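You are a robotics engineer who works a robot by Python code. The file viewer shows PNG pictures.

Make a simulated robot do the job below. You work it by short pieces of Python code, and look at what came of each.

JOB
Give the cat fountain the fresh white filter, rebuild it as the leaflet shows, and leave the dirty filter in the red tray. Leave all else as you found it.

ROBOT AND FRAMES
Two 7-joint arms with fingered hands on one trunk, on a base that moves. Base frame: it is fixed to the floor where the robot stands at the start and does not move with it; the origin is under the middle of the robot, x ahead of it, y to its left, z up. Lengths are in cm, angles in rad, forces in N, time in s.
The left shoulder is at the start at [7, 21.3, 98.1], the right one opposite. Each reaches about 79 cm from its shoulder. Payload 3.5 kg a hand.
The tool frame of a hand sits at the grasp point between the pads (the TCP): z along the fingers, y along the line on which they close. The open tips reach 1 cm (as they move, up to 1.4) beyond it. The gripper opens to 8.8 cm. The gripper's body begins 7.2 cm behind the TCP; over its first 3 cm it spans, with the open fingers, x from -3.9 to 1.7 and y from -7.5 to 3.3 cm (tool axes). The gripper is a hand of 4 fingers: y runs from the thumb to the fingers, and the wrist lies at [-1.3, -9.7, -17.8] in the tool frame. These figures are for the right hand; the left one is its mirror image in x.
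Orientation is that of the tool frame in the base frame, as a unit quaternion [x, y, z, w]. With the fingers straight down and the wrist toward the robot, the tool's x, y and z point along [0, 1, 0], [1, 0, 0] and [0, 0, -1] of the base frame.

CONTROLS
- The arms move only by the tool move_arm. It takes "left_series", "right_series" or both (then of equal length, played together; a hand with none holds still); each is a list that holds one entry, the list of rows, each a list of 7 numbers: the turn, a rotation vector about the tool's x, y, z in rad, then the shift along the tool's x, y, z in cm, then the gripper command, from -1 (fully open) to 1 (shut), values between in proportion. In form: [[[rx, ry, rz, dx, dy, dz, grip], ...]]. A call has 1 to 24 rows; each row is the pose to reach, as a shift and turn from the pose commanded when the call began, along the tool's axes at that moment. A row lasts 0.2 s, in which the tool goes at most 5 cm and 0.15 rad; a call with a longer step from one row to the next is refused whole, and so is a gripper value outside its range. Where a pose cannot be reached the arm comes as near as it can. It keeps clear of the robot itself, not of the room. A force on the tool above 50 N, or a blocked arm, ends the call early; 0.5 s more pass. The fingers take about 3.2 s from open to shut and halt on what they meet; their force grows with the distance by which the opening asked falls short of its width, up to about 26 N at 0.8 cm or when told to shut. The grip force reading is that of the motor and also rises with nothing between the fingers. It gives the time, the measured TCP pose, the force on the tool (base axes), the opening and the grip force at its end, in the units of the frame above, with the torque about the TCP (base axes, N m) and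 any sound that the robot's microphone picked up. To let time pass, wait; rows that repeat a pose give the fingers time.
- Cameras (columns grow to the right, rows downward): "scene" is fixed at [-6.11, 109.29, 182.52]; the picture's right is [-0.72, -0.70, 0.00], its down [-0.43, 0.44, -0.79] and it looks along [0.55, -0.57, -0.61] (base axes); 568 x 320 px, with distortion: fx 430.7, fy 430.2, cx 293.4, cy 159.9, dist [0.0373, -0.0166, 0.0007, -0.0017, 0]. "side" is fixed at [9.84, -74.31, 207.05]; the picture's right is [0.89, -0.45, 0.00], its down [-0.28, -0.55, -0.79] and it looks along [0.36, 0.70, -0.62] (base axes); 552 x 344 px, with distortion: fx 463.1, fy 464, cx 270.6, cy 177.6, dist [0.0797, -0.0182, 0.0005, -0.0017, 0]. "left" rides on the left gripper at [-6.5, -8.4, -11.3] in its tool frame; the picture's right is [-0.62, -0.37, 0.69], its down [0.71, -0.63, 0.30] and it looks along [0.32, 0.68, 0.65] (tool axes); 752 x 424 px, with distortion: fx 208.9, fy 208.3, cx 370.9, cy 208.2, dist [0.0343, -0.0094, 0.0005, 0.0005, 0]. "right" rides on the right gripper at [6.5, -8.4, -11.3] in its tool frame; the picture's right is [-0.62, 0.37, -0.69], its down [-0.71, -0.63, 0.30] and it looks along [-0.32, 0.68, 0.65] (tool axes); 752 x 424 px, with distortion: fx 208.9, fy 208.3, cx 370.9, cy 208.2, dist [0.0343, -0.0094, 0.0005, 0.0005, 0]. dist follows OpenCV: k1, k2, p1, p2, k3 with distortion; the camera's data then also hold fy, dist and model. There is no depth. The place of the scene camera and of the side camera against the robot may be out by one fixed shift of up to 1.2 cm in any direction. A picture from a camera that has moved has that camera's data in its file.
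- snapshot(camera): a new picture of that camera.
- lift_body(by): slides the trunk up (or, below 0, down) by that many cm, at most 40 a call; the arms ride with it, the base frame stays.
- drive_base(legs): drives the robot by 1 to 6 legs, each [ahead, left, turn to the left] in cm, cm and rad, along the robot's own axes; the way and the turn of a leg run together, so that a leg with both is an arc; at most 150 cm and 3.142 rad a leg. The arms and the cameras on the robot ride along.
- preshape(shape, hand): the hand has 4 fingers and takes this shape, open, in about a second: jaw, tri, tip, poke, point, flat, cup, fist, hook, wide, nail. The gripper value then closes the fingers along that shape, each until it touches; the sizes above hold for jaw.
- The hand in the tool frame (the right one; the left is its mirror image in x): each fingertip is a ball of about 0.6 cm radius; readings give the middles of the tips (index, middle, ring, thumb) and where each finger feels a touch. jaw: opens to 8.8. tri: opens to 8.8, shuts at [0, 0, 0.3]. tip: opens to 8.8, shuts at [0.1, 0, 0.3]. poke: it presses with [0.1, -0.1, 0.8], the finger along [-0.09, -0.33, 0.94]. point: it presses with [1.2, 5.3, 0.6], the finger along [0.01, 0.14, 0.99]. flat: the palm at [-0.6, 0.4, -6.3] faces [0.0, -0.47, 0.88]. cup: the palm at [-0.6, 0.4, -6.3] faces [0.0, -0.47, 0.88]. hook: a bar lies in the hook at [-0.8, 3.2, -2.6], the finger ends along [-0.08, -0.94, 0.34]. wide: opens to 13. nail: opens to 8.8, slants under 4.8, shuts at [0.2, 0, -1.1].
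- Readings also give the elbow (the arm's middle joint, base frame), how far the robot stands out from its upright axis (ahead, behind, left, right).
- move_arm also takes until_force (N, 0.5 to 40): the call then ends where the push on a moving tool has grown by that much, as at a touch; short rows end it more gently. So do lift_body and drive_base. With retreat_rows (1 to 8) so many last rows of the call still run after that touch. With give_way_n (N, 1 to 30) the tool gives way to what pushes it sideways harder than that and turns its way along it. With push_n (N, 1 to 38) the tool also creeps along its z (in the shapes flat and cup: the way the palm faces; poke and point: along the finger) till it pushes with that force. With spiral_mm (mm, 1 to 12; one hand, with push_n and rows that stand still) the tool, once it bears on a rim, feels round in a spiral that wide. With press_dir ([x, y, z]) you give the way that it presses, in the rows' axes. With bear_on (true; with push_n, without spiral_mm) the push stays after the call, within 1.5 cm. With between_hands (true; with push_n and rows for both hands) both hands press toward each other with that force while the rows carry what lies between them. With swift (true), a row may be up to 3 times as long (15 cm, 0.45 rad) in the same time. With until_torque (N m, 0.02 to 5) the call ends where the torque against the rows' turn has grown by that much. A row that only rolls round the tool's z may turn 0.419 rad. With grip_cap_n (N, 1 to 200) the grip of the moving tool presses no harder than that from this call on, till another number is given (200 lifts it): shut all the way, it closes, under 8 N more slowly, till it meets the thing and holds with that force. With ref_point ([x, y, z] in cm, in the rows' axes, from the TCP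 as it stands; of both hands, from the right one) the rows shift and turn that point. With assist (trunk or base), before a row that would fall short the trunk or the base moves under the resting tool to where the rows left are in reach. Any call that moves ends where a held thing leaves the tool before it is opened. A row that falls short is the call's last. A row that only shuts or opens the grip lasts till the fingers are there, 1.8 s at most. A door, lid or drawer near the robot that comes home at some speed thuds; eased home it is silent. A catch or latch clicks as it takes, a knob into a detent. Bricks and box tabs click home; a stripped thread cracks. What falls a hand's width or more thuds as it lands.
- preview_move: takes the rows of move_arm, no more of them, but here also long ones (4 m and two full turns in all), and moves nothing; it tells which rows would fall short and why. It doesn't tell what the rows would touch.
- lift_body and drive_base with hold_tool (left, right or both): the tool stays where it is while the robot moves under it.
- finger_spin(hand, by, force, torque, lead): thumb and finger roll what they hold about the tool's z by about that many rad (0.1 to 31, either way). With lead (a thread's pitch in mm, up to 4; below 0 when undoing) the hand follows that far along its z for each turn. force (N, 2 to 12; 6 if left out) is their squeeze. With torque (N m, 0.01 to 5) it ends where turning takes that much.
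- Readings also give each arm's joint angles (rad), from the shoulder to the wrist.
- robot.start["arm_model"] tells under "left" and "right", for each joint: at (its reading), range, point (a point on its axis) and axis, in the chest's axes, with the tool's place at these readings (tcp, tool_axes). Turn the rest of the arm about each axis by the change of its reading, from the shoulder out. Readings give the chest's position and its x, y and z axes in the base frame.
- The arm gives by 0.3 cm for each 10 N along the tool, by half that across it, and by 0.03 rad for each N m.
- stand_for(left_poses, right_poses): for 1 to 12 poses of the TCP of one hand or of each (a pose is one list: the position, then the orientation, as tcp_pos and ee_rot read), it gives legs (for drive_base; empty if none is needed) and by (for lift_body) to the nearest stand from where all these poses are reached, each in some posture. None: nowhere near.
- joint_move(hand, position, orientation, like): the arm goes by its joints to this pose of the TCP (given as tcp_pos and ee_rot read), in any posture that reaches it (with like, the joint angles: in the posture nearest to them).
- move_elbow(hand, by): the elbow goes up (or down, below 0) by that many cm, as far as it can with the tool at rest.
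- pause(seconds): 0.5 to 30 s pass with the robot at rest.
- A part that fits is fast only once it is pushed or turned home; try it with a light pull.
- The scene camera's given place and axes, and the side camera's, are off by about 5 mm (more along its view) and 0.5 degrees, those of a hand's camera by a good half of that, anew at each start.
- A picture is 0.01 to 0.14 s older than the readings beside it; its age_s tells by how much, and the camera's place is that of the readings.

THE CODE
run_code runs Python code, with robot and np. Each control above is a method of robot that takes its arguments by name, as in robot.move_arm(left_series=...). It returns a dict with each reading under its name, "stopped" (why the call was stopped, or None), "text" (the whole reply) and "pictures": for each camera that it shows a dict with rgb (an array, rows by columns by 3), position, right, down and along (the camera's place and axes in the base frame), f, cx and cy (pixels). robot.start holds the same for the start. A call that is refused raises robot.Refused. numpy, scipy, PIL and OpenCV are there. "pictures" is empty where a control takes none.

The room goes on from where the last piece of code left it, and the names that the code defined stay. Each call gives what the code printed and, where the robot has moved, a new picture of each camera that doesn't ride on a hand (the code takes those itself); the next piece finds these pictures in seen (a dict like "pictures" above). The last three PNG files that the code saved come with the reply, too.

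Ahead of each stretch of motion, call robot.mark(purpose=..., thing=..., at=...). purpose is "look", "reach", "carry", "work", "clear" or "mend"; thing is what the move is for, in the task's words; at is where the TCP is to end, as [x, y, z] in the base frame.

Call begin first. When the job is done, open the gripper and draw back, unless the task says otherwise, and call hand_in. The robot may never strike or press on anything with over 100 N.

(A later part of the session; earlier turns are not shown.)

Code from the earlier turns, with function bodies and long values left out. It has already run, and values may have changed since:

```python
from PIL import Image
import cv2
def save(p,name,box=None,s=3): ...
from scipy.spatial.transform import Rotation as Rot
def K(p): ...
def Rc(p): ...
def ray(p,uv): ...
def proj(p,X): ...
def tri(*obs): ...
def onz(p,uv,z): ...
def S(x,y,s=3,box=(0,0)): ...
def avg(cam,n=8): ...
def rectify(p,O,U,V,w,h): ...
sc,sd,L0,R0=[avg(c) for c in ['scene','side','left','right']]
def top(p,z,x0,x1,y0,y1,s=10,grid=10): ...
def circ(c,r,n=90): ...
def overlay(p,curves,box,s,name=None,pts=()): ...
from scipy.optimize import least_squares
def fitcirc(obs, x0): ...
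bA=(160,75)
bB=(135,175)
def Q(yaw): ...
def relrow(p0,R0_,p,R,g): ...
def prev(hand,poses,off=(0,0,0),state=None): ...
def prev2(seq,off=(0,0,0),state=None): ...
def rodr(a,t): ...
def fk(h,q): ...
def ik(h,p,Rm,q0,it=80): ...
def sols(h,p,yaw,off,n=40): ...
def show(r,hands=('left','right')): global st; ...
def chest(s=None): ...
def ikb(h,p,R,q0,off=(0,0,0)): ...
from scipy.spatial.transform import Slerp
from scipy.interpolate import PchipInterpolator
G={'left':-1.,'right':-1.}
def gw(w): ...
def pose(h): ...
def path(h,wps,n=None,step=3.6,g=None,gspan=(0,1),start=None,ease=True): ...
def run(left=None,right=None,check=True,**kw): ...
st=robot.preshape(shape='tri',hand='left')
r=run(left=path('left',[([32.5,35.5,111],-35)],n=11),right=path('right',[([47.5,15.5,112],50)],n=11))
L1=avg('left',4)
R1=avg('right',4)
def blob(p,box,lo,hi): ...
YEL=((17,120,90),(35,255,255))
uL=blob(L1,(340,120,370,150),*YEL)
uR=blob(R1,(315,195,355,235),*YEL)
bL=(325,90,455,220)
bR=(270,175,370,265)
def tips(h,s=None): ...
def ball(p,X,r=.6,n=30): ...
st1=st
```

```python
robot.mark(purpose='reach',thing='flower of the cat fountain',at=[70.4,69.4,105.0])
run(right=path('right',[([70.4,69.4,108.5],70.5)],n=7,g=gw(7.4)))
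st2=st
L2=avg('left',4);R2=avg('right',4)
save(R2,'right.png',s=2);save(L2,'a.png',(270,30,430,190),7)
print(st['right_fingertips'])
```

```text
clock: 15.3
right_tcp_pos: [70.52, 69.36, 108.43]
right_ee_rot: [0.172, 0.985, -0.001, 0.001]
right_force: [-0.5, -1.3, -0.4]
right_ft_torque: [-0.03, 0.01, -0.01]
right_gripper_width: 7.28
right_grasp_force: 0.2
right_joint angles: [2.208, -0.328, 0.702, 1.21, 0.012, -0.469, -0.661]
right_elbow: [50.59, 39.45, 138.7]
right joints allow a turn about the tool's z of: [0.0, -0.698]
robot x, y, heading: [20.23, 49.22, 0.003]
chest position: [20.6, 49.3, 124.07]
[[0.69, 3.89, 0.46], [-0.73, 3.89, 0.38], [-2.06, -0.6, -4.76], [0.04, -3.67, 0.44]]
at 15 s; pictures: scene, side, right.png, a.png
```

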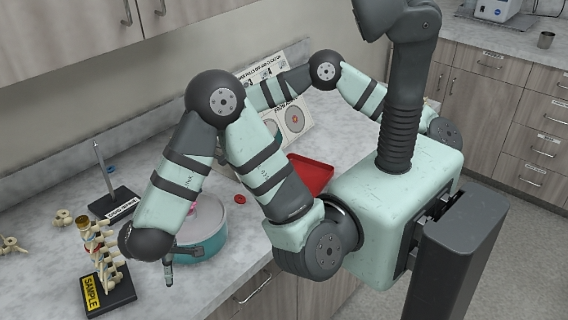

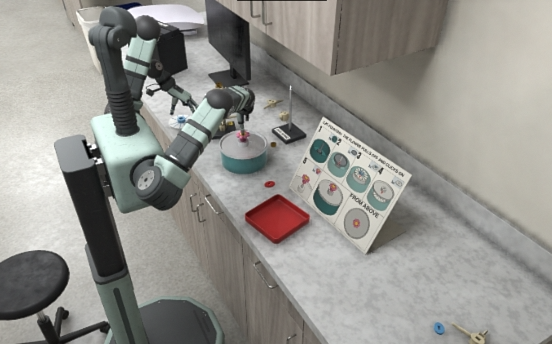

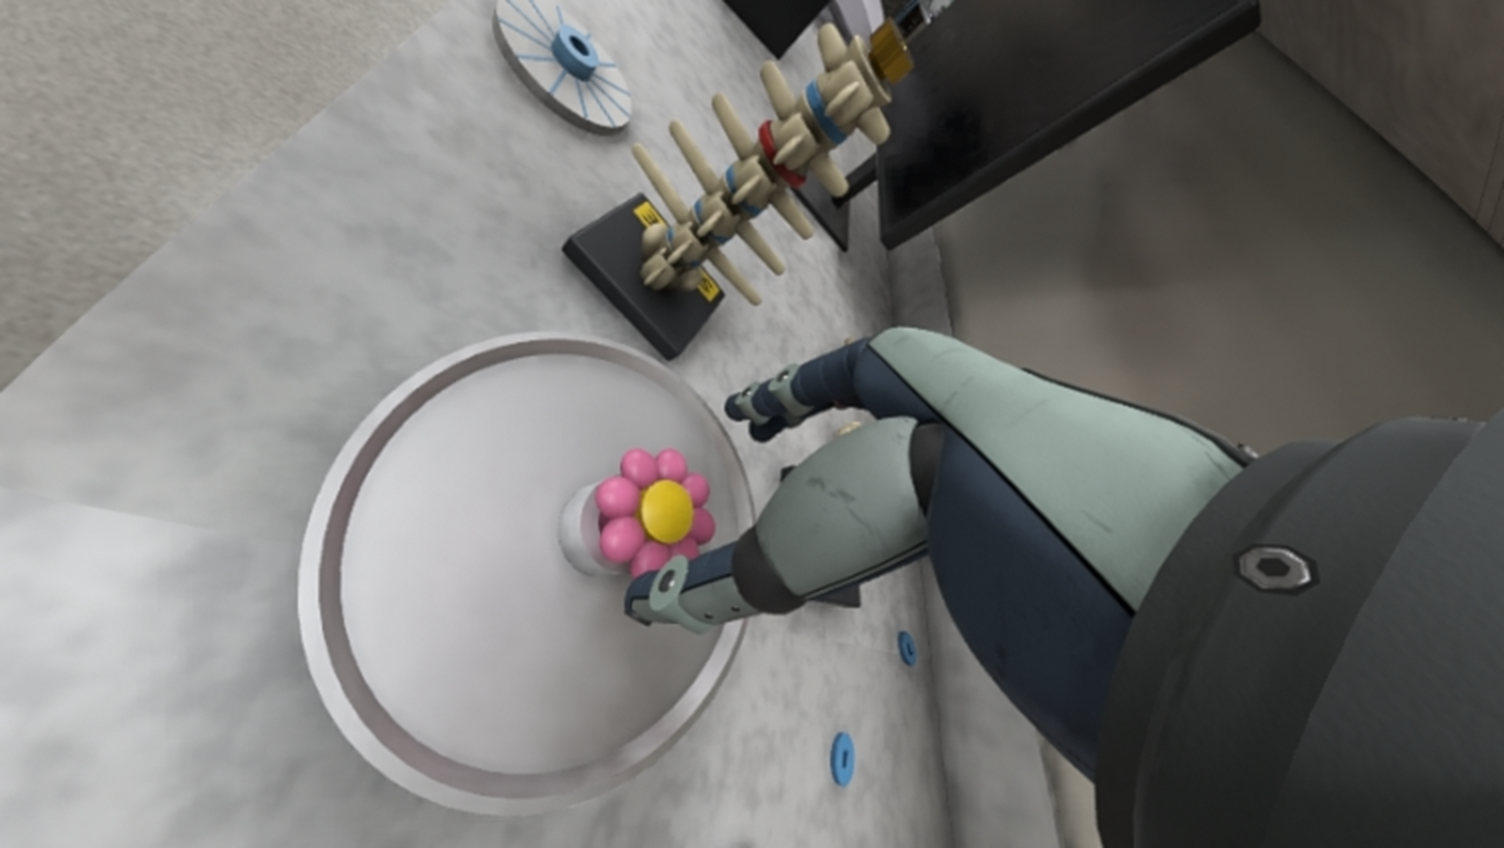

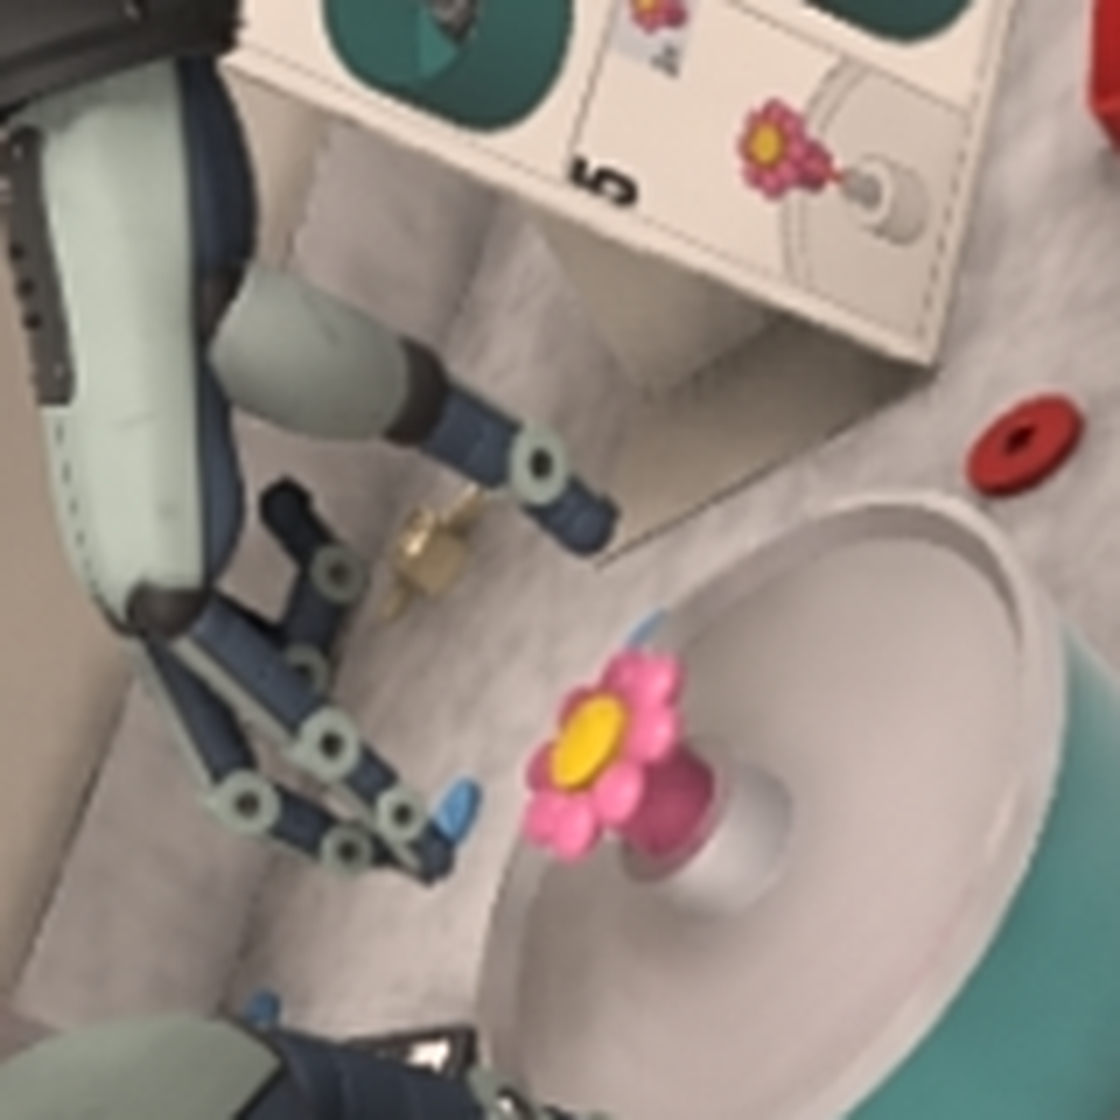

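```python
NOM={'left':dict(pos=[-6.5,-8.4,-11.3]),'right':dict(pos=[6.5,-8.4,-11.3])}
def cor(p,x):
    R=Rc(p);q=dict(p);q['position']=np.array(p['position'])+R.T@np.array(x[:3])
    R2_=Rot.from_rotvec(x[3:6]).as_matrix().T@R
    q['right'],q['down'],q['along']=R2_;return q
def intool(p,s,h,mirror=False):
    R=Rot.from_quat(s[h+'_ee_rot']);q=dict(p)
    q['position']=R.inv().apply(np.array(p['position'])-np.array(s[h+'_tcp_pos']))
    for k in('right','down','along'):q[k]=R.inv().apply(np.array(p[k]))
    return q
TL_=intool(L1,st1,'left');TR_=intool(R1,st1,'right')
print(TL_['position'],TR_['position'],intool(R2,st2,'right')['position'],intool(R0,robot.start,'right')['position'],intool(L0,robot.start,'left')['position'])
uR2=blob(R2,(315,235,355,280),*YEL)
V={'L0':(L0,'l',1),'R0':(R0,'r',1),'L1':(L1,'l',0),'R1':(R1,'r',0),'R2':(R2,'r',0),'sc':(sc,'sc',0),'sd':(sd,'sd',0)}
s2=lambda x,y:S(x,y,2)
FE={'yellow':{'L1':uL,'R1':uR,'R2':uR2,'sc':S(512,270,10,bB),'sd':S(661,469,8,bA)},
 'red':{'L1':S(1020,440,7,(270,30)),'R1':s2(594,786),'L0':s2(715,366),'sc':S(1051,237,10,bB),'sd':S(878,868,8,bA)},
 'blueA':{'R1':s2(772,655),'R2':s2(845,759),'L0':s2(668,324),'sc':S(620,32,10,bB)},
 'blueB':{'L1':s2(669,292),'R2':s2(909,648),'L0':s2(633,321),'sc':S(478,514)},
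 'rib1':{'R1':s2(527,92),'R2':s2(638,151),'sc':S(320,880),'sd':S(366,355,8,bA)},
 'rib1f':{'R1':s2(682,226),'R2':s2(756,300),'sd':S(618,330,8,bA)},
 'rib2':{'R1':s2(562,64),'R2':s2(677,128),'L1':s2(658,608),'sd':S(380,296,8,bA)},
 'rib3':{'R1':s2(601,33),'R2':s2(720,102),'L1':s2(610,596),'sd':S(392,240,8,bA)},
 'mon':{'R1':s2(795,133),'R2':s2(888,248)},
 'monb':{'R1':s2(752,134),'R2':s2(846,251)},
 'leafBL':{'L1':S(930,367,7,(270,30)),'R1':s2(673,838),'L0':s2(724,317),'sc':S(1055,80,10,bB),'sd':S(1038,905,8,bA)},
 'leafback':{'L1':S(597,570,7,(270,30)),'R1':s2(823,704),'sc':S(597,487)},
 'leafBR':{'R0':s2(755,287),'sc':S(943,376),'sd':S(1098,761)},
 'leafTR':{'R0':s2(977,78),'sc':S(848,150),'sd':S(1236,523)},
 'leafTL':{'L0':s2(520,178),'sc':S(588,290),'sd':S(967,351)},
 'lf5':{'L0':s2(703,248),'L1':S(765,145,7,(270,30)),'sc':S(729,458),'sd':S(1172,822,8,bA)},
 'lfabove':{'L0':s2(838,41),'R0':s2(749,188),'sc':S(885,358),'sd':S(1069,669)},
 'hub':{'R2':s2(579,45),'L0':s2(498,716),'sd':S(168,348,8,bA)},
}
MIR=[(s2(801,585),s2(660,596)),(s2(734,597),s2(707,625)),(s2(760,609),s2(736,611))]
# note: dots order is mirrored
MIR=[(S(545,797,6,(310,160)),S(300,828,6,(280,160))),(S(343,832,6,(310,160)),S(527,877,6,(280,160))),(S(419,871,6,(310,160)),S(440,917,6,(280,160))),(s2(617,357),s2(868,345))]
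def bundle(V,FE,MIR,extra=None):
    names=list(FE);X0=[tri(*[(V[v][0],u) for v,u in FE[n].items()])[0] for n in names]
    idx={'l':0,'r':6,'sc':12,'sd':18};vn=list(V)
    def cams(x):
        out={}
        for i,v in enumerate(vn):
            p,k,o=V[v];q=cor(p,x[idx[k]:idx[k]+6]+(x[27+6*i:33+6*i] if k in'lr' else 0))
            if o:q['position']=q['position']+x[24:27]
            out[v]=q
        return out
    n0=27+6*len(vn)
    def f(x):
        C=cams(x);X=x[n0:].reshape(-1,3);r=[]
        for v in vn:
            ii=[i for i,n in enumerate(names) if v in FE[n]]
            if ii:r+=list(((proj(C[v],X[ii])-np.array([FE[names[i]][v] for i in ii]))/0.6).ravel())
        a=cor(TL_,x[:6]);b=cor(TR_,x[6:12])
        for j,(ul,ur) in enumerate(MIR):
            Xm=X[len(names)+j];r+=list((proj(b,Xm)[0]-ur)/1.2)+list((proj(a,Xm*[-1,1,1])[0]-ul)/1.2)+[(Xm[0]-0.8)/0.6]
        r+=list((proj(a,[-0.73,4.94,0.17])[0]-S(320,243,6,(310,160)))/2)+list((proj(b,[0.71,4.9,0.17])[0]-S(570,215,6,(280,160)))/2)
        for k,sg in (('l',.25),('r',.25),('sc',.8),('sd',.8)):
            r+=list(x[idx[k]:idx[k]+3]/sg)+list(x[idx[k]+3:idx[k]+6]/(0.005 if k in 'lr' else 0.008))
        r+=list(x[24:27]/[.6,.6,.1])
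        for i in range(len(vn)): r+=list(x[27+6*i:30+6*i]/.06)+list(x[30+6*i:33+6*i]/.002)
        return np.array(r)
    M0=[]
    for ul,ur in MIR:
        o,d=ray(TR_,ur);M0.append(o+d*(0.8-o[0])/d[0])
    res=least_squares(f,np.r_[np.zeros(n0),np.ravel(X0),np.ravel(M0)],loss='soft_l1',f_scale=1.5)
    x=res.x;print('rms',np.sqrt(np.mean(res.fun**2)))
    for k in idx:print(k,x[idx[k]:idx[k]+3],np.degrees(x[idx[k]+3:idx[k]+6]))
    print('odo',x[24:27])
    X=dict(zip(names,x[n0:].reshape(-1,3)))
    return {k:x[idx[k]:idx[k]+6] for k in idx},X,cams(x)
CAL,X,C=bundle(V,FE,MIR)
for k in X:print(k,X[k])
```

```text
[ -6.55  -8.63 -11.42] [  6.34  -8.47 -11.26] [  6.51  -8.43 -11.3 ] [  6.48  -8.28 -11.58] [ -6.45  -8.49 -11.46]
rms 7.444426878564821
l [ 0.17 -0.07 -0.51] [-0.03 -0.03 -0.02]
r [0.15 0.03 0.45] [-0.3 -0.1  0.2]
sc [ 0.99 -0.31  0.24] [ 0.05 -0.25  0.  ]
sd [-0.15  0.17  0.16] [-0.27  0.15  0.33]
odo [ 0.03 -0.13  0.02]
yellow [ 70.56  69.1  105.46]
red [72.99 50.44 92.7 ]
blueA [96.24 55.84 89.91]
blueB [101.79  60.91  93.36]
rib1 [64.51 95.7  99.68]
rib1f [78.41 92.51 98.87]
rib2 [ 65.48  94.92 103.48]
rib3 [ 66.48  94.59 106.88]
mon [107.48 131.03  96.97]
monb [126.63 169.48  74.86]
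leafBL [78.87 45.33 92.33]
leafback [98.69 47.44 91.29]
leafBR [84.69  3.97 92.33]
leafTR [ 99.29   5.89 118.75]
leafTL [ 93.48  47.73 118.66]
lf5 [83.25 40.15 99.04]
lfabove [86.41 12.73 98.11]
hub [ 57.36 109.42  94.92]
at 15 s; pictures: none, as the robot has not moved
```

```python
FE['blueA'].pop('R2');FE['blueB']['R2']=s2(845,759);FE.pop('monb')
CAL,X,C=bundle(V,FE,MIR)
for k in X:print(k,X[k])
c=list(X['yellow'][:2]);zy=X['yellow'][2]
cur=[circ(c+[100.9],10.0),circ(c+[100.9],9.3),circ(c+[99.9],2.15),circ(c+[101.8],2.15),circ(c+[zy-.5],2.75),circ(c+[101.9],1.4)]
overlay(C['R2'],cur,(140,155,390,415),4,'a.png');overlay(C['L1'],cur,(325,90,455,220),8,'b.png')
Image.fromarray(np.hstack([top(C[v],zy-.5,66,75,65,74,s=60,grid=1) for v in ('L1','R1','R2')])).save('top.png')
```

```text
rms 0.42235064899494534
l [ 0.08 -0.05 -0.33] [0.11 0.14 0.01]
r [0.16 0.08 0.67] [-0.08  0.04 -0.19]
sc [ 0.25 -0.04  1.04] [ 0.18  0.13 -0.07]
sd [-0.18  0.42  0.19] [-0.23  0.14  0.3 ]
odo [-0.15 -0.33  0.04]
yellow [ 70.42  69.12 105.58]
red [72.95 50.27 92.65]
blueA [90.31 53.63 92.7 ]
blueB [101.74  60.02  92.72]
rib1 [64.3  95.3  99.87]
rib1f [77.66 91.61 99.7 ]
rib2 [ 65.26  94.59 103.62]
rib3 [ 66.21  94.25 107.  ]
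mon [ 93.68 112.31 103.97]
leafBL [78.84 45.16 92.29]
leafback [98.09 47.52 91.66]
leafBR [84.46  3.8  92.43]
leafTR [ 99.09   5.86 118.72]
leafTL [ 93.29  47.51 118.54]
lf5 [83.11 39.97 99.02]
lfabove [86.18 12.55 98.12]
hub [ 57.13 108.46  95.12]
at 15 s; pictures: a.png, b.png, top.png
```

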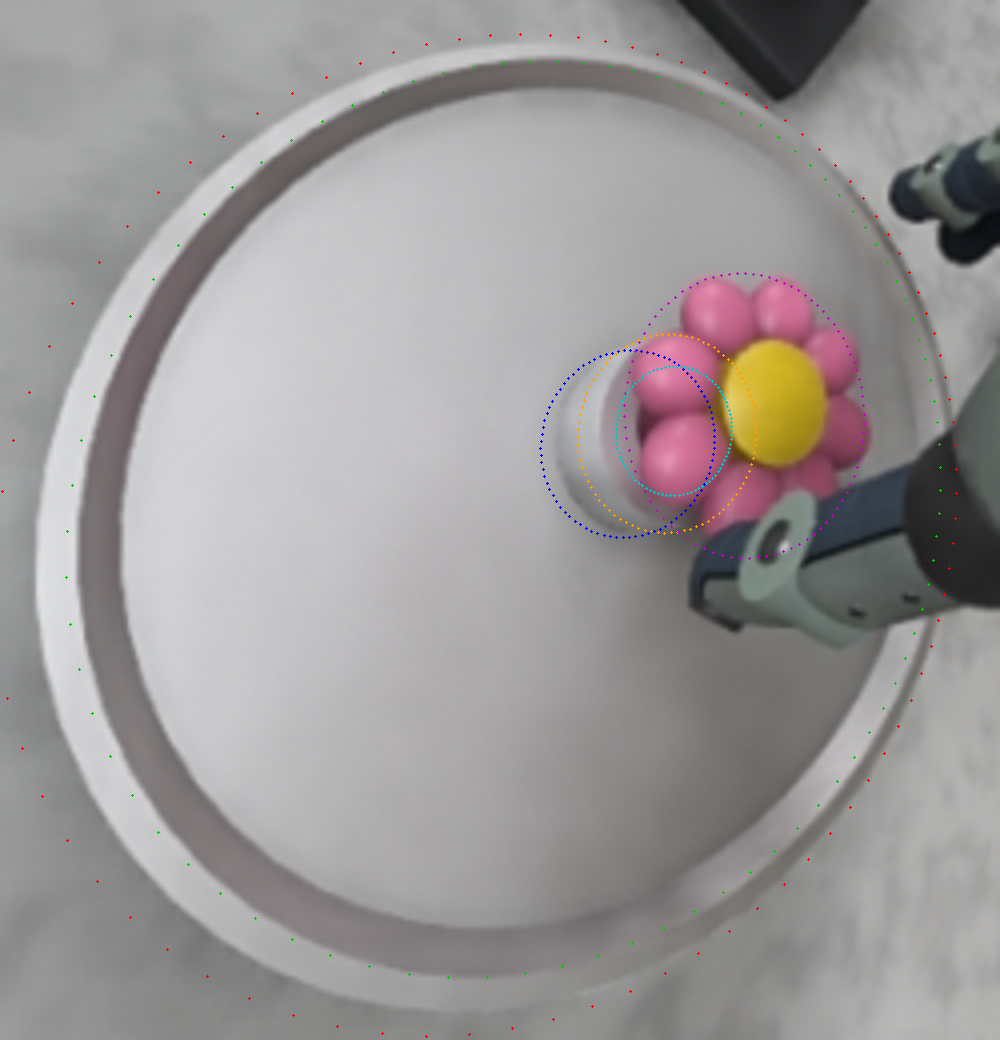

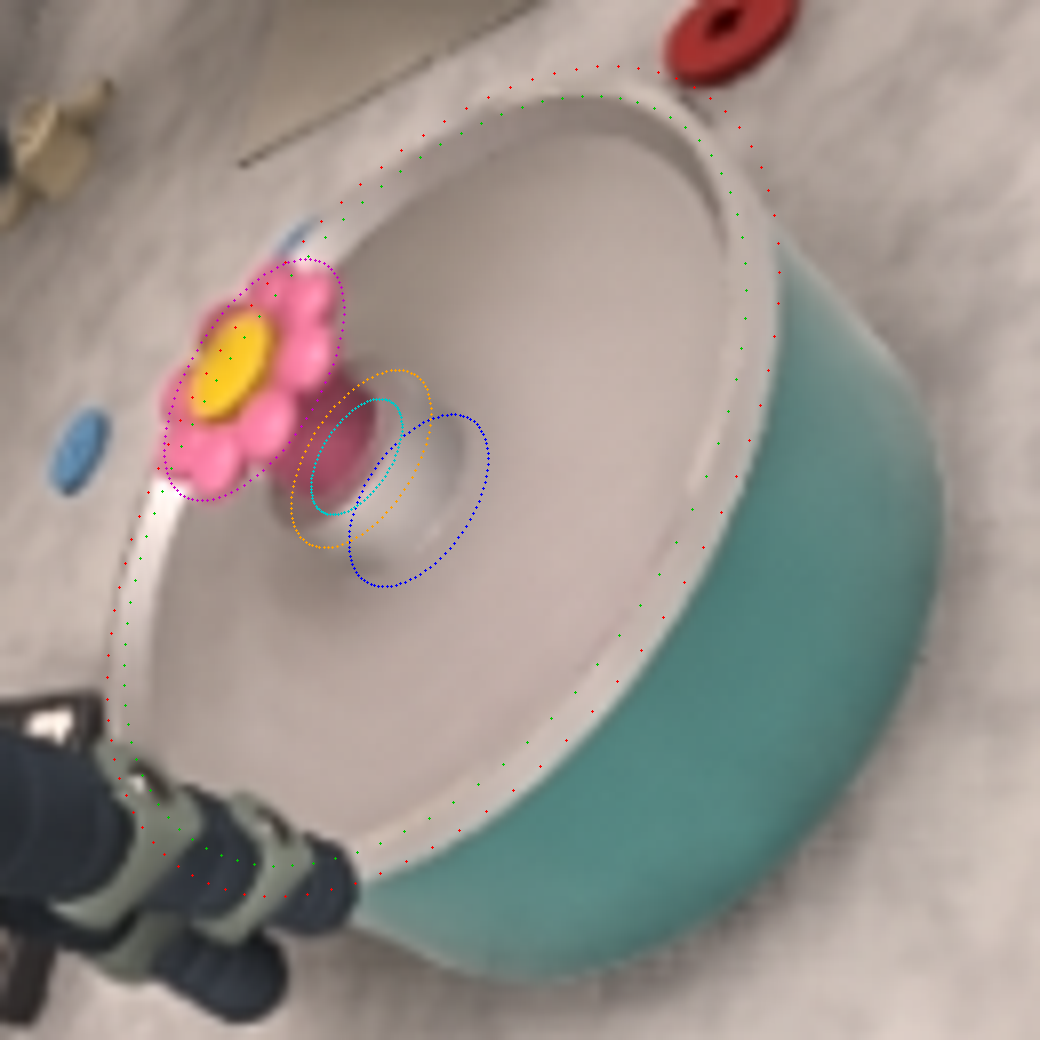

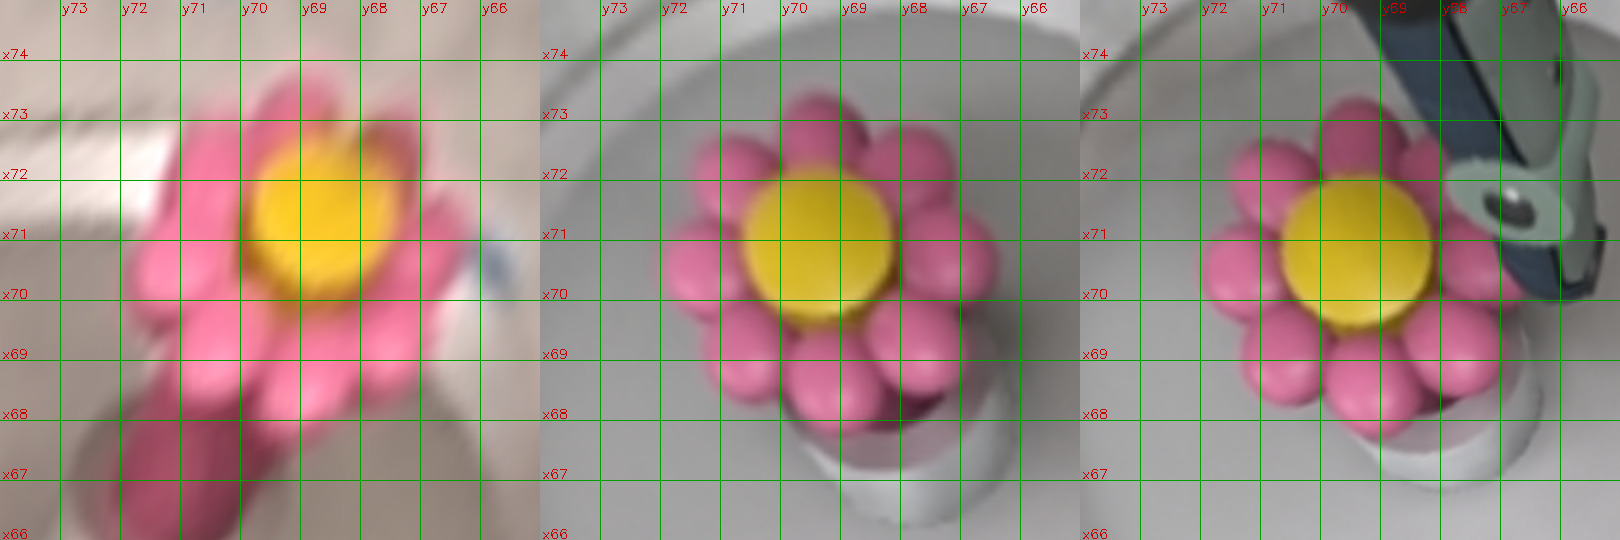

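```python
def cam(h,n=4): return cor(avg(h,n),CAL[h[0]])
robot.mark(purpose='reach',thing='flower of the cat fountain',at=[70.42,69.1,105.3])
r=run(right=path('right',[([70.42,69.08,105.3],70.5)],n=4,g=gw(6.8)),until_force=6)
if not r['stopped']:
    g0=G['right']
    run(right=[[0,0,0,0,0,0,gw(w)] for w in (6.0,5.2,4.2,3.0)]+[[0,0,0,0,0,0,1]],check=False,grip_cap_n=20)
print(st['right_fingertips'])
st3=st
L3=cam('left');R3=cam('right')
save(R3,'a.png',(270,160,450,330),6);save(L3,'b.png',(280,50,420,190),8)
```

```text
clock: 17.1
right_tcp_pos: [70.33, 69.05, 105.4]
right_ee_rot: [0.169, 0.986, 0.001, -0.002]
right_force: [0.3, 0.2, 0.9]
right_ft_torque: [0.0, -0.01, 0.01]
right_gripper_width: 7.23
right_grasp_force: 7.3
right_joint angles: [2.136, -0.321, 0.702, 1.223, 0.031, -0.412, -0.717]
right_elbow: [51.62, 39.19, 136.65]
right joints allow a turn about the tool's z of: [0.175, -0.698]
robot x, y, heading: [20.23, 49.22, 0.003]
chest position: [20.62, 49.28, 124.07]
clock: 19.4
right_tcp_pos: [70.33, 69.06, 105.38]
right_ee_rot: [0.167, 0.986, 0.0, -0.003]
right_force: [-0.1, 0.1, -0.3]
right_mean force: [-0.03, -0.16, -0.06]
right_ft_torque: [-0.04, 0.01, 0.1]
right_gripper_width: 4.16
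right_grasp_force: 20.0
right_touch: [[0.62, 2.63, 0.25], [-0.76, 2.6, 0.31], -, [0.11, -2.33, 0.23]]
right_joint angles: [2.135, -0.321, 0.702, 1.222, 0.03, -0.415, -0.719]
right_elbow: [51.62, 39.19, 136.65]
right joints allow a turn about the tool's z of: [0.175, -0.698]
robot x, y, heading: [20.23, 49.22, 0.003]
chest position: [20.47, 49.29, 124.17]
[[0.68, 3.15, 0.42], [-0.69, 2.9, 0.39], [-2.13, -0.69, -5.29], [0.05, -2.65, 0.2]]
at 19 s; pictures: scene, side, a.png, b.png
```

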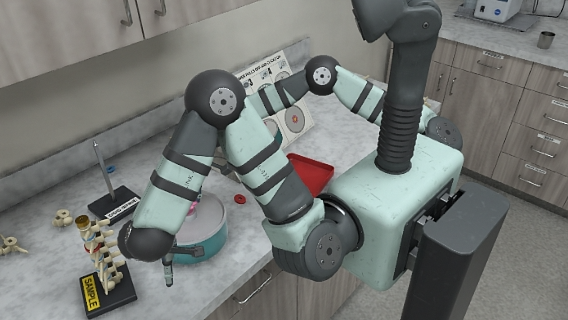

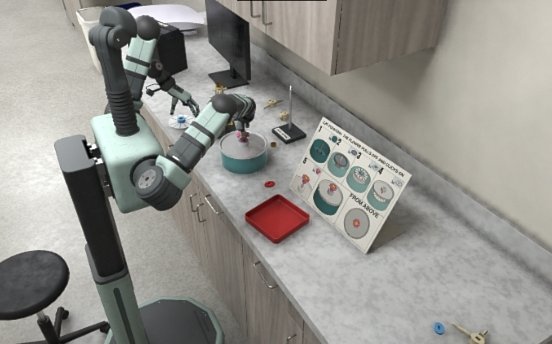

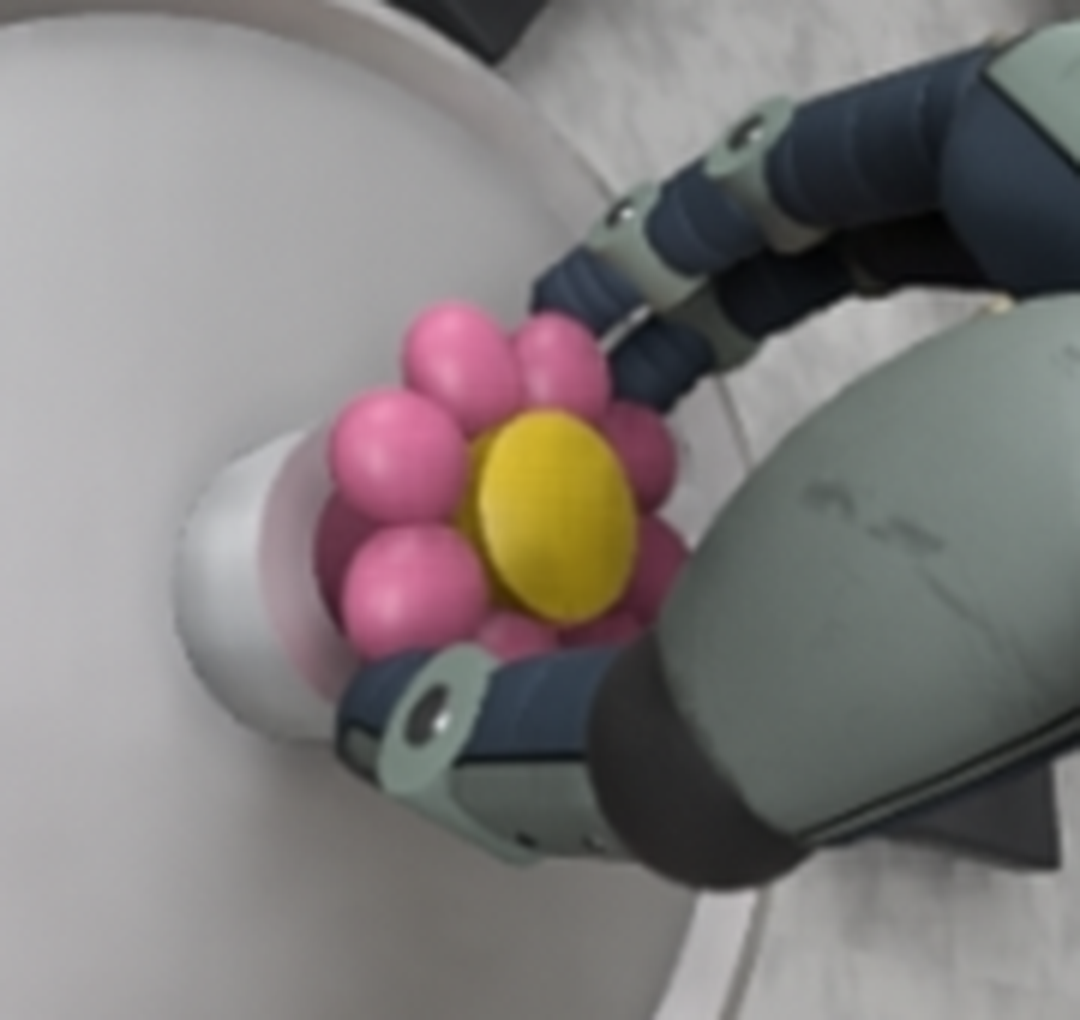

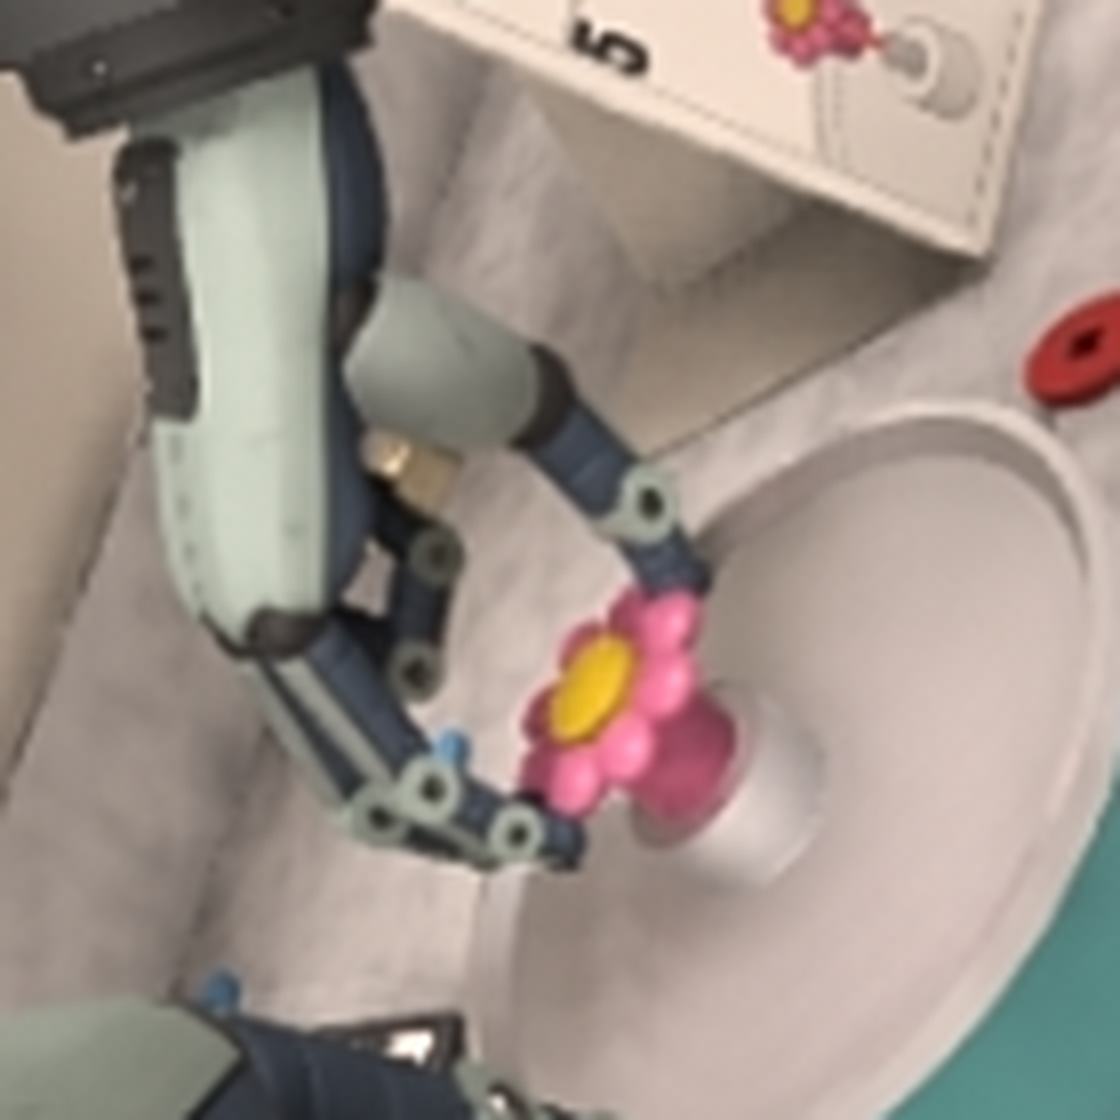

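```python
robot.mark(purpose='work',thing='flower: pull it off the pipe',at=[70.35,69.06,106.4])
run(right=[[0,0,0,0,0,-d,1] for d in (0.15,0.35,0.55,0.8,1.0)],check=False,until_force=22)
print(st['right_fingertips'])
L4=cam('left');R4=cam('right')
save(R4,'a.png',(270,160,450,330),6)
Image.fromarray(np.hstack([overlay(p,[],(320,85,455,225),6) for p in (L3,L4)])).save('b.png')
```

```text
clock: 20.7
right_tcp_pos: [70.33, 69.17, 106.1]
right_ee_rot: [0.166, 0.986, 0.003, -0.004]
right_force: [-1.0, -0.4, -5.7]
right_ft_torque: [0.16, -0.05, 0.11]
right_gripper_width: 3.11
right_grasp_force: 20.1
right_touch: [[0.38, 2.56, 0.94], [-0.98, 2.56, 1.08], -, [0.05, -2.37, 0.88]]
right_joint angles: [2.154, -0.314, 0.71, 1.229, 0.028, -0.422, -0.712]
right_elbow: [50.92, 38.76, 137.56]
right joints allow a turn about the tool's z of: [0.175, -0.698]
robot x, y, heading: [20.23, 49.22, 0.003]
chest position: [20.59, 49.37, 124.19]
[[0.78, 2.53, 0.31], [-0.68, 2.58, 0.35], [-2.05, -0.46, -5.52], [-0.04, -2.19, 0.32]]
at 21 s; pictures: scene, side, a.png, b.png
```

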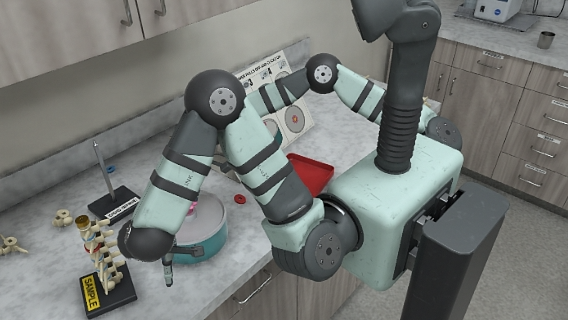

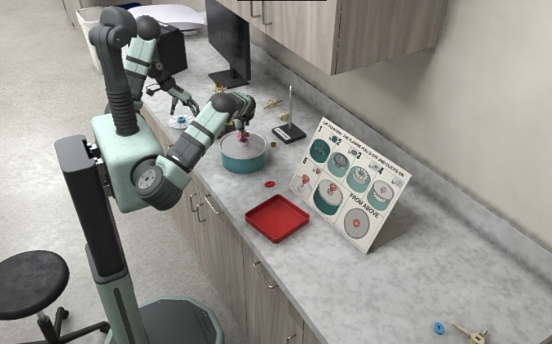

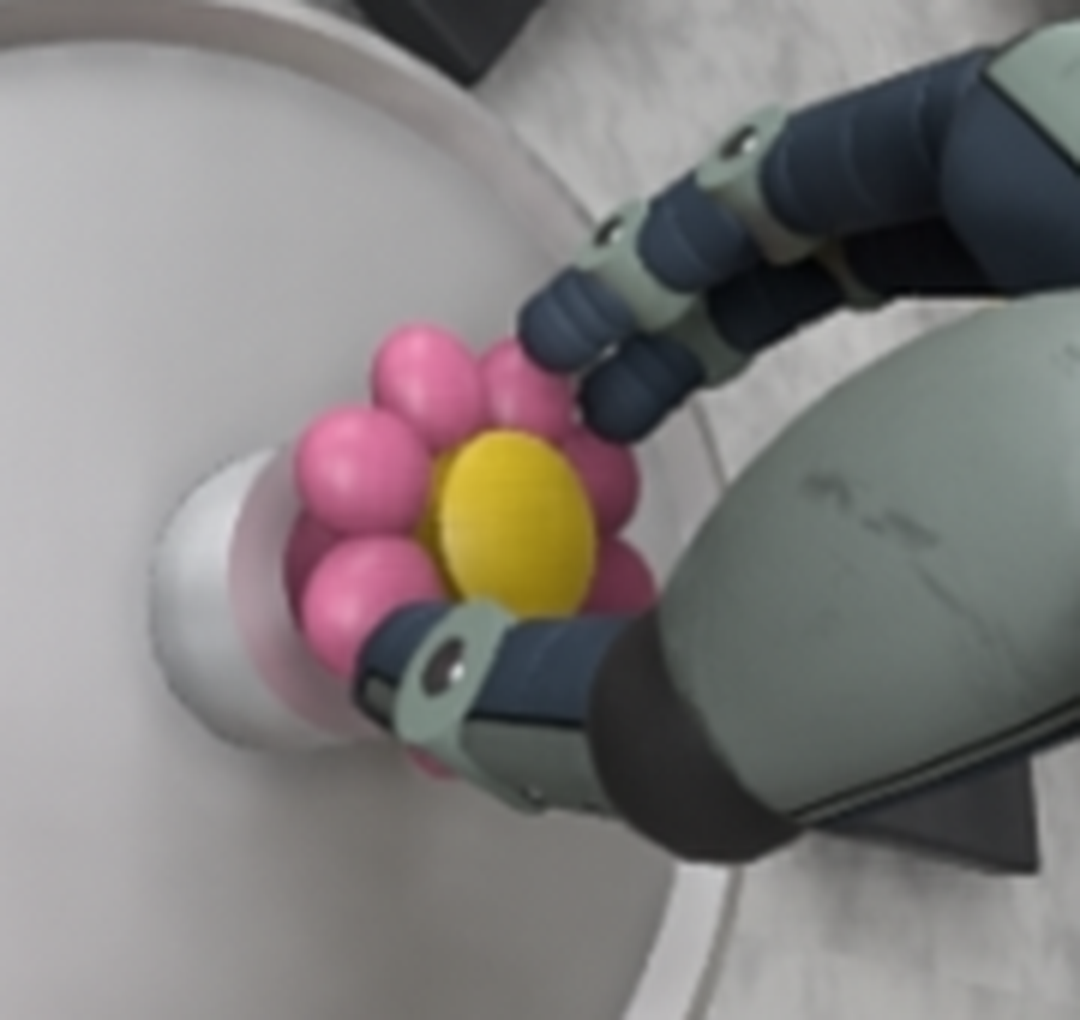

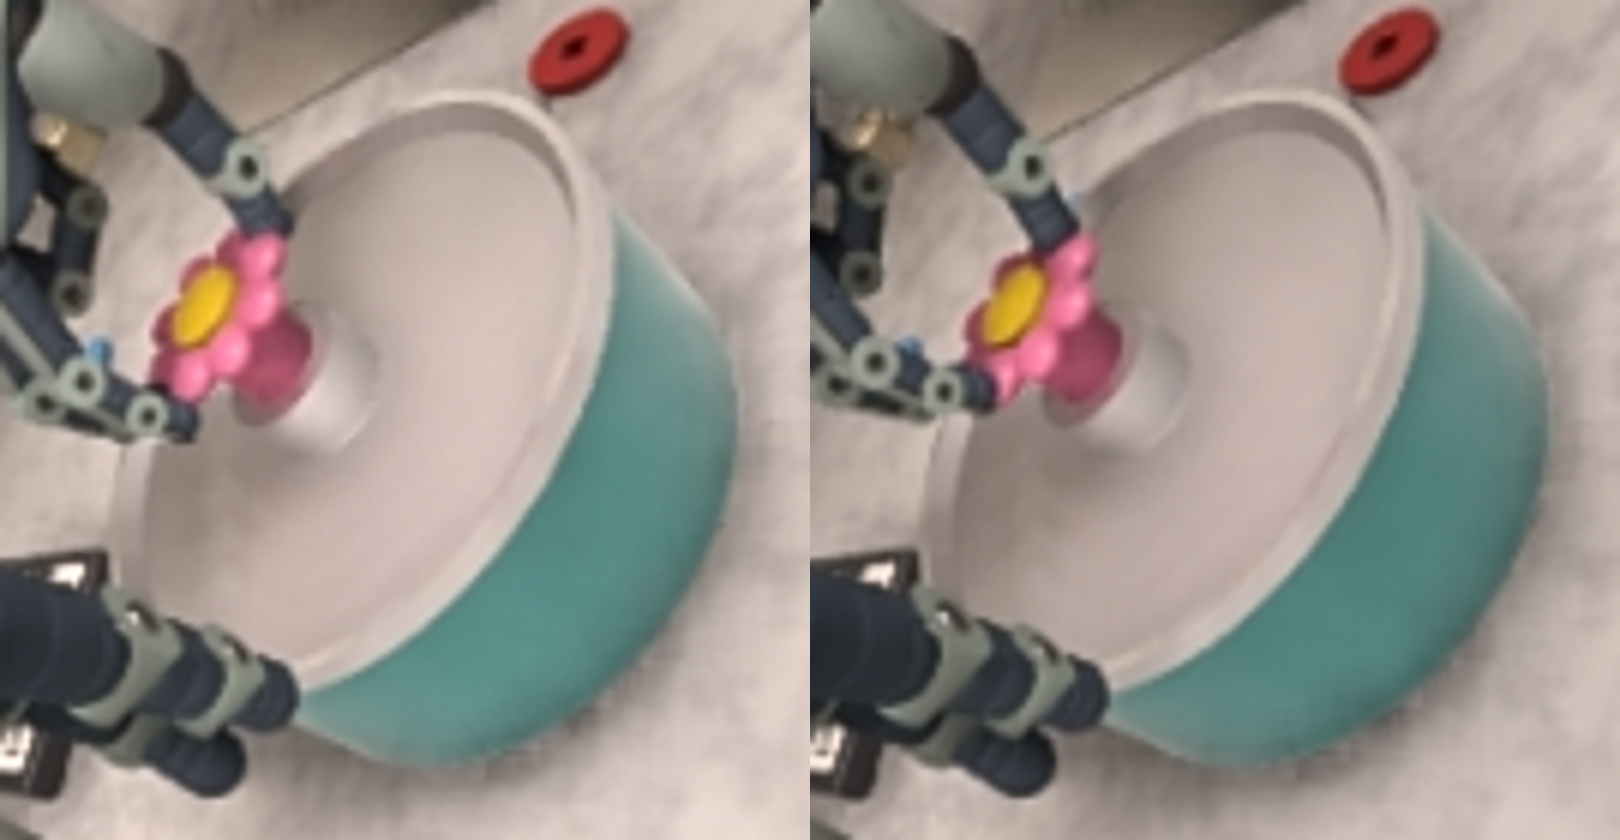

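```python
r=robot.snapshot(camera='right');print(r['text']);print([k for k in r])
r=robot.preview_move(right_series=[[[0,0,0,0,0,0,1]]]);print(r['text'])
L5=cam('left');R5=cam('right')
save(R5,'a.png',(270,160,450,330),6);save(L5,'b.png',(310,85,400,175),11)
```

```text
taken
['stopped', 'text', 'taken', 'pictures']
every row is in reach
right fingertips at the last pose, as now bent (base frame): [[70.5, 71.6, 106.0], [71.9, 71.3, 105.9], [72.2, 68.0, 111.8], [69.6, 67.0, 106.0]]
at 21 s; pictures: scene, side, a.png, b.png
```

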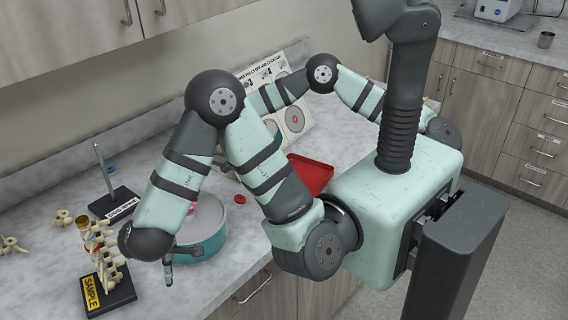

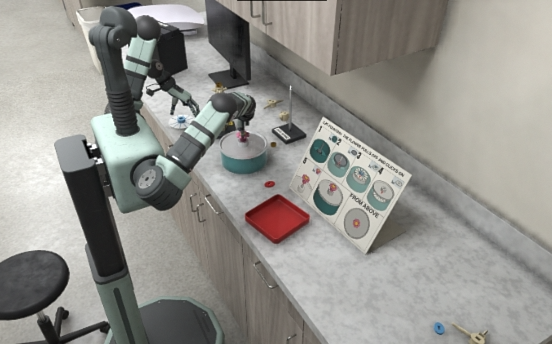

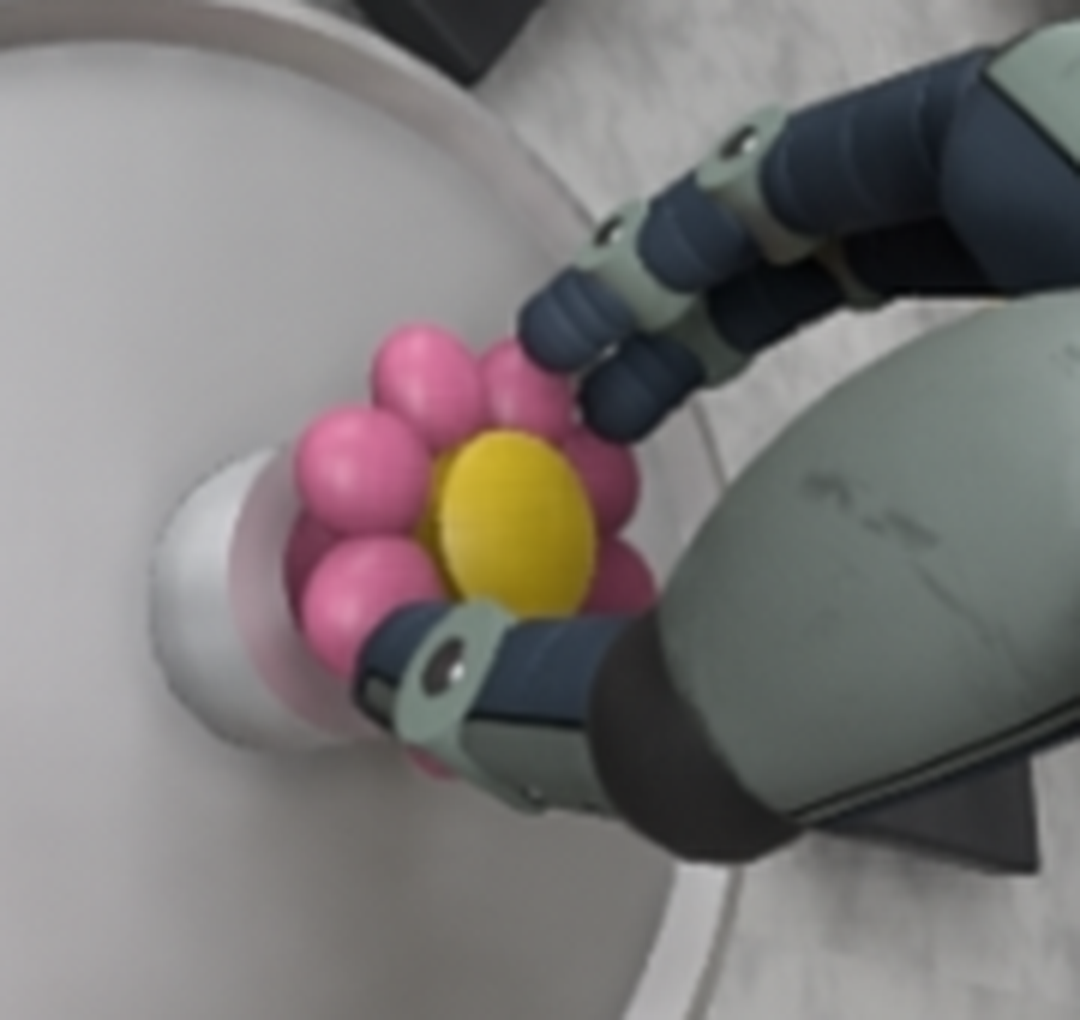

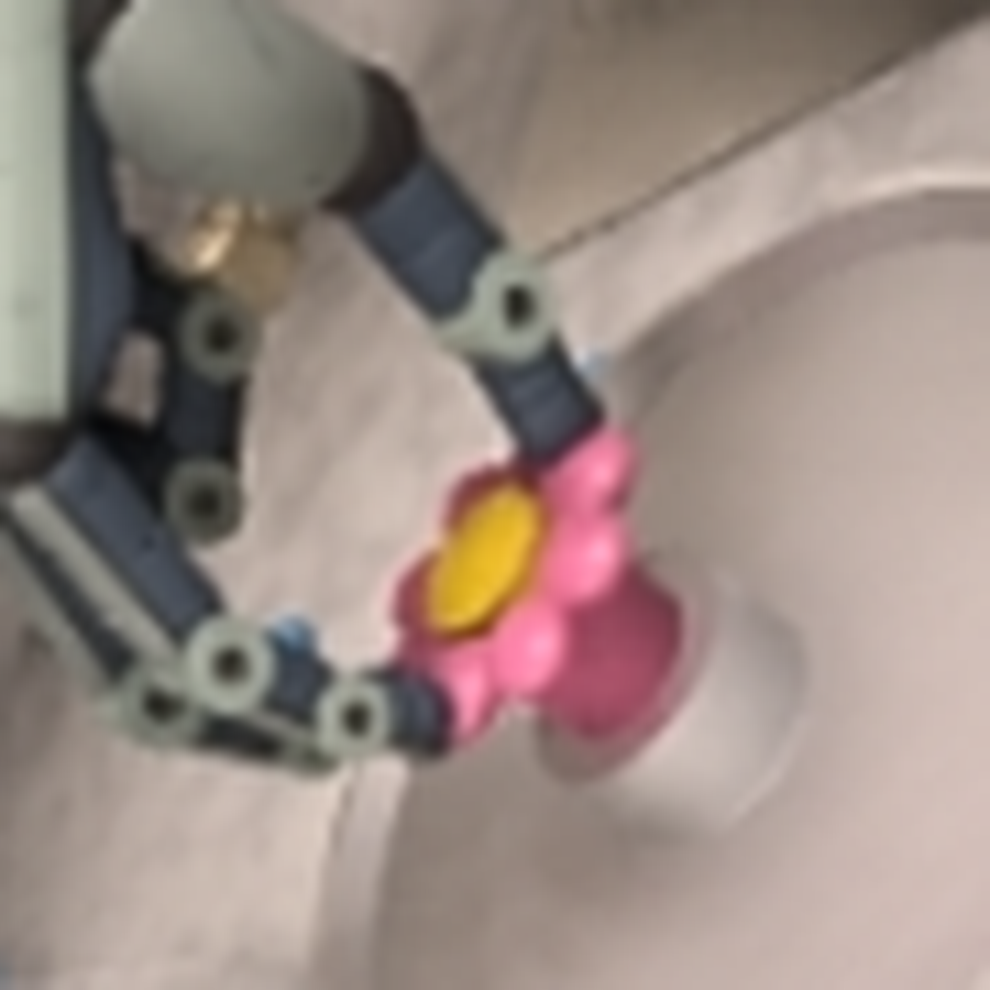

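```python
robot.mark(purpose='mend',thing='flower: grip it deeper after the fingers slid',at=[70.35,69.06,104.45])
go=gw(6.6)
r=run(right=[[0,0,0,0,0,0,go],[0,0,0,0,0,0.7,go],[0,0,0,0,0,1.45,go],[0,0,0,0,0,1.85,go]],check=False,until_force=12)
print(st['right_fingertips'])
if not r['stopped']:
    run(right=[[0,0,0,0,0,0,1]],check=False,grip_cap_n=200)
print(st['right_fingertips'])
st3=st
L3=cam('left');R3=cam('right')
save(R3,'a.png',(270,160,450,330),6);save(L3,'b.png',(310,85,400,175),11)
```

```text
clock: 23.5
right_tcp_pos: [70.4, 69.02, 104.39]
right_ee_rot: [0.166, 0.986, 0.001, -0.001]
right_force: [-0.6, -0.3, -0.6]
right_ft_torque: [-0.01, 0.0, -0.03]
right_gripper_width: 6.59
right_grasp_force: 0.0
right_joint angles: [2.122, -0.326, 0.691, 1.227, 0.023, -0.396, -0.724]
right_elbow: [51.66, 39.05, 136.51]
right joints allow a turn about the tool's z of: [0.175, -0.698]
robot x, y, heading: [20.23, 49.22, 0.003]
chest position: [20.51, 49.39, 124.06]
[[0.8, 3.9, 0.34], [-0.71, 3.89, 0.24], [-2.09, -0.59, -4.5], [-0.02, -3.98, 0.24]]
clock: 25.8
right_tcp_pos: [70.12, 68.96, 104.34]
right_ee_rot: [0.164, 0.986, -0.002, -0.001]
right_force: [-2.0, -1.4, 0.9]
right_mean force: [-0.25, -0.11, -0.3]
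right_ft_torque: [-0.05, 0.01, 0.08]
right_gripper_width: 3.13
right_grasp_force: 26.4
right_touch: [[0.68, 2.67, -0.52], [-0.69, 2.01, -0.24], -, [0.06, -2.09, -0.59]]
right_joint angles: [2.119, -0.328, 0.688, 1.223, 0.023, -0.398, -0.728]
right_elbow: [51.83, 39.32, 136.16]
right joints allow a turn about the tool's z of: [0.175, -0.698]
robot x, y, heading: [20.23, 49.22, 0.003]
chest position: [20.52, 49.36, 124.06]
[[0.73, 2.59, 0.37], [-0.66, 1.89, 0.19], [-2.1, -0.61, -5.09], [-0.01, -2.13, 0.16]]
at 26 s; pictures: scene, side, a.png, b.png
```

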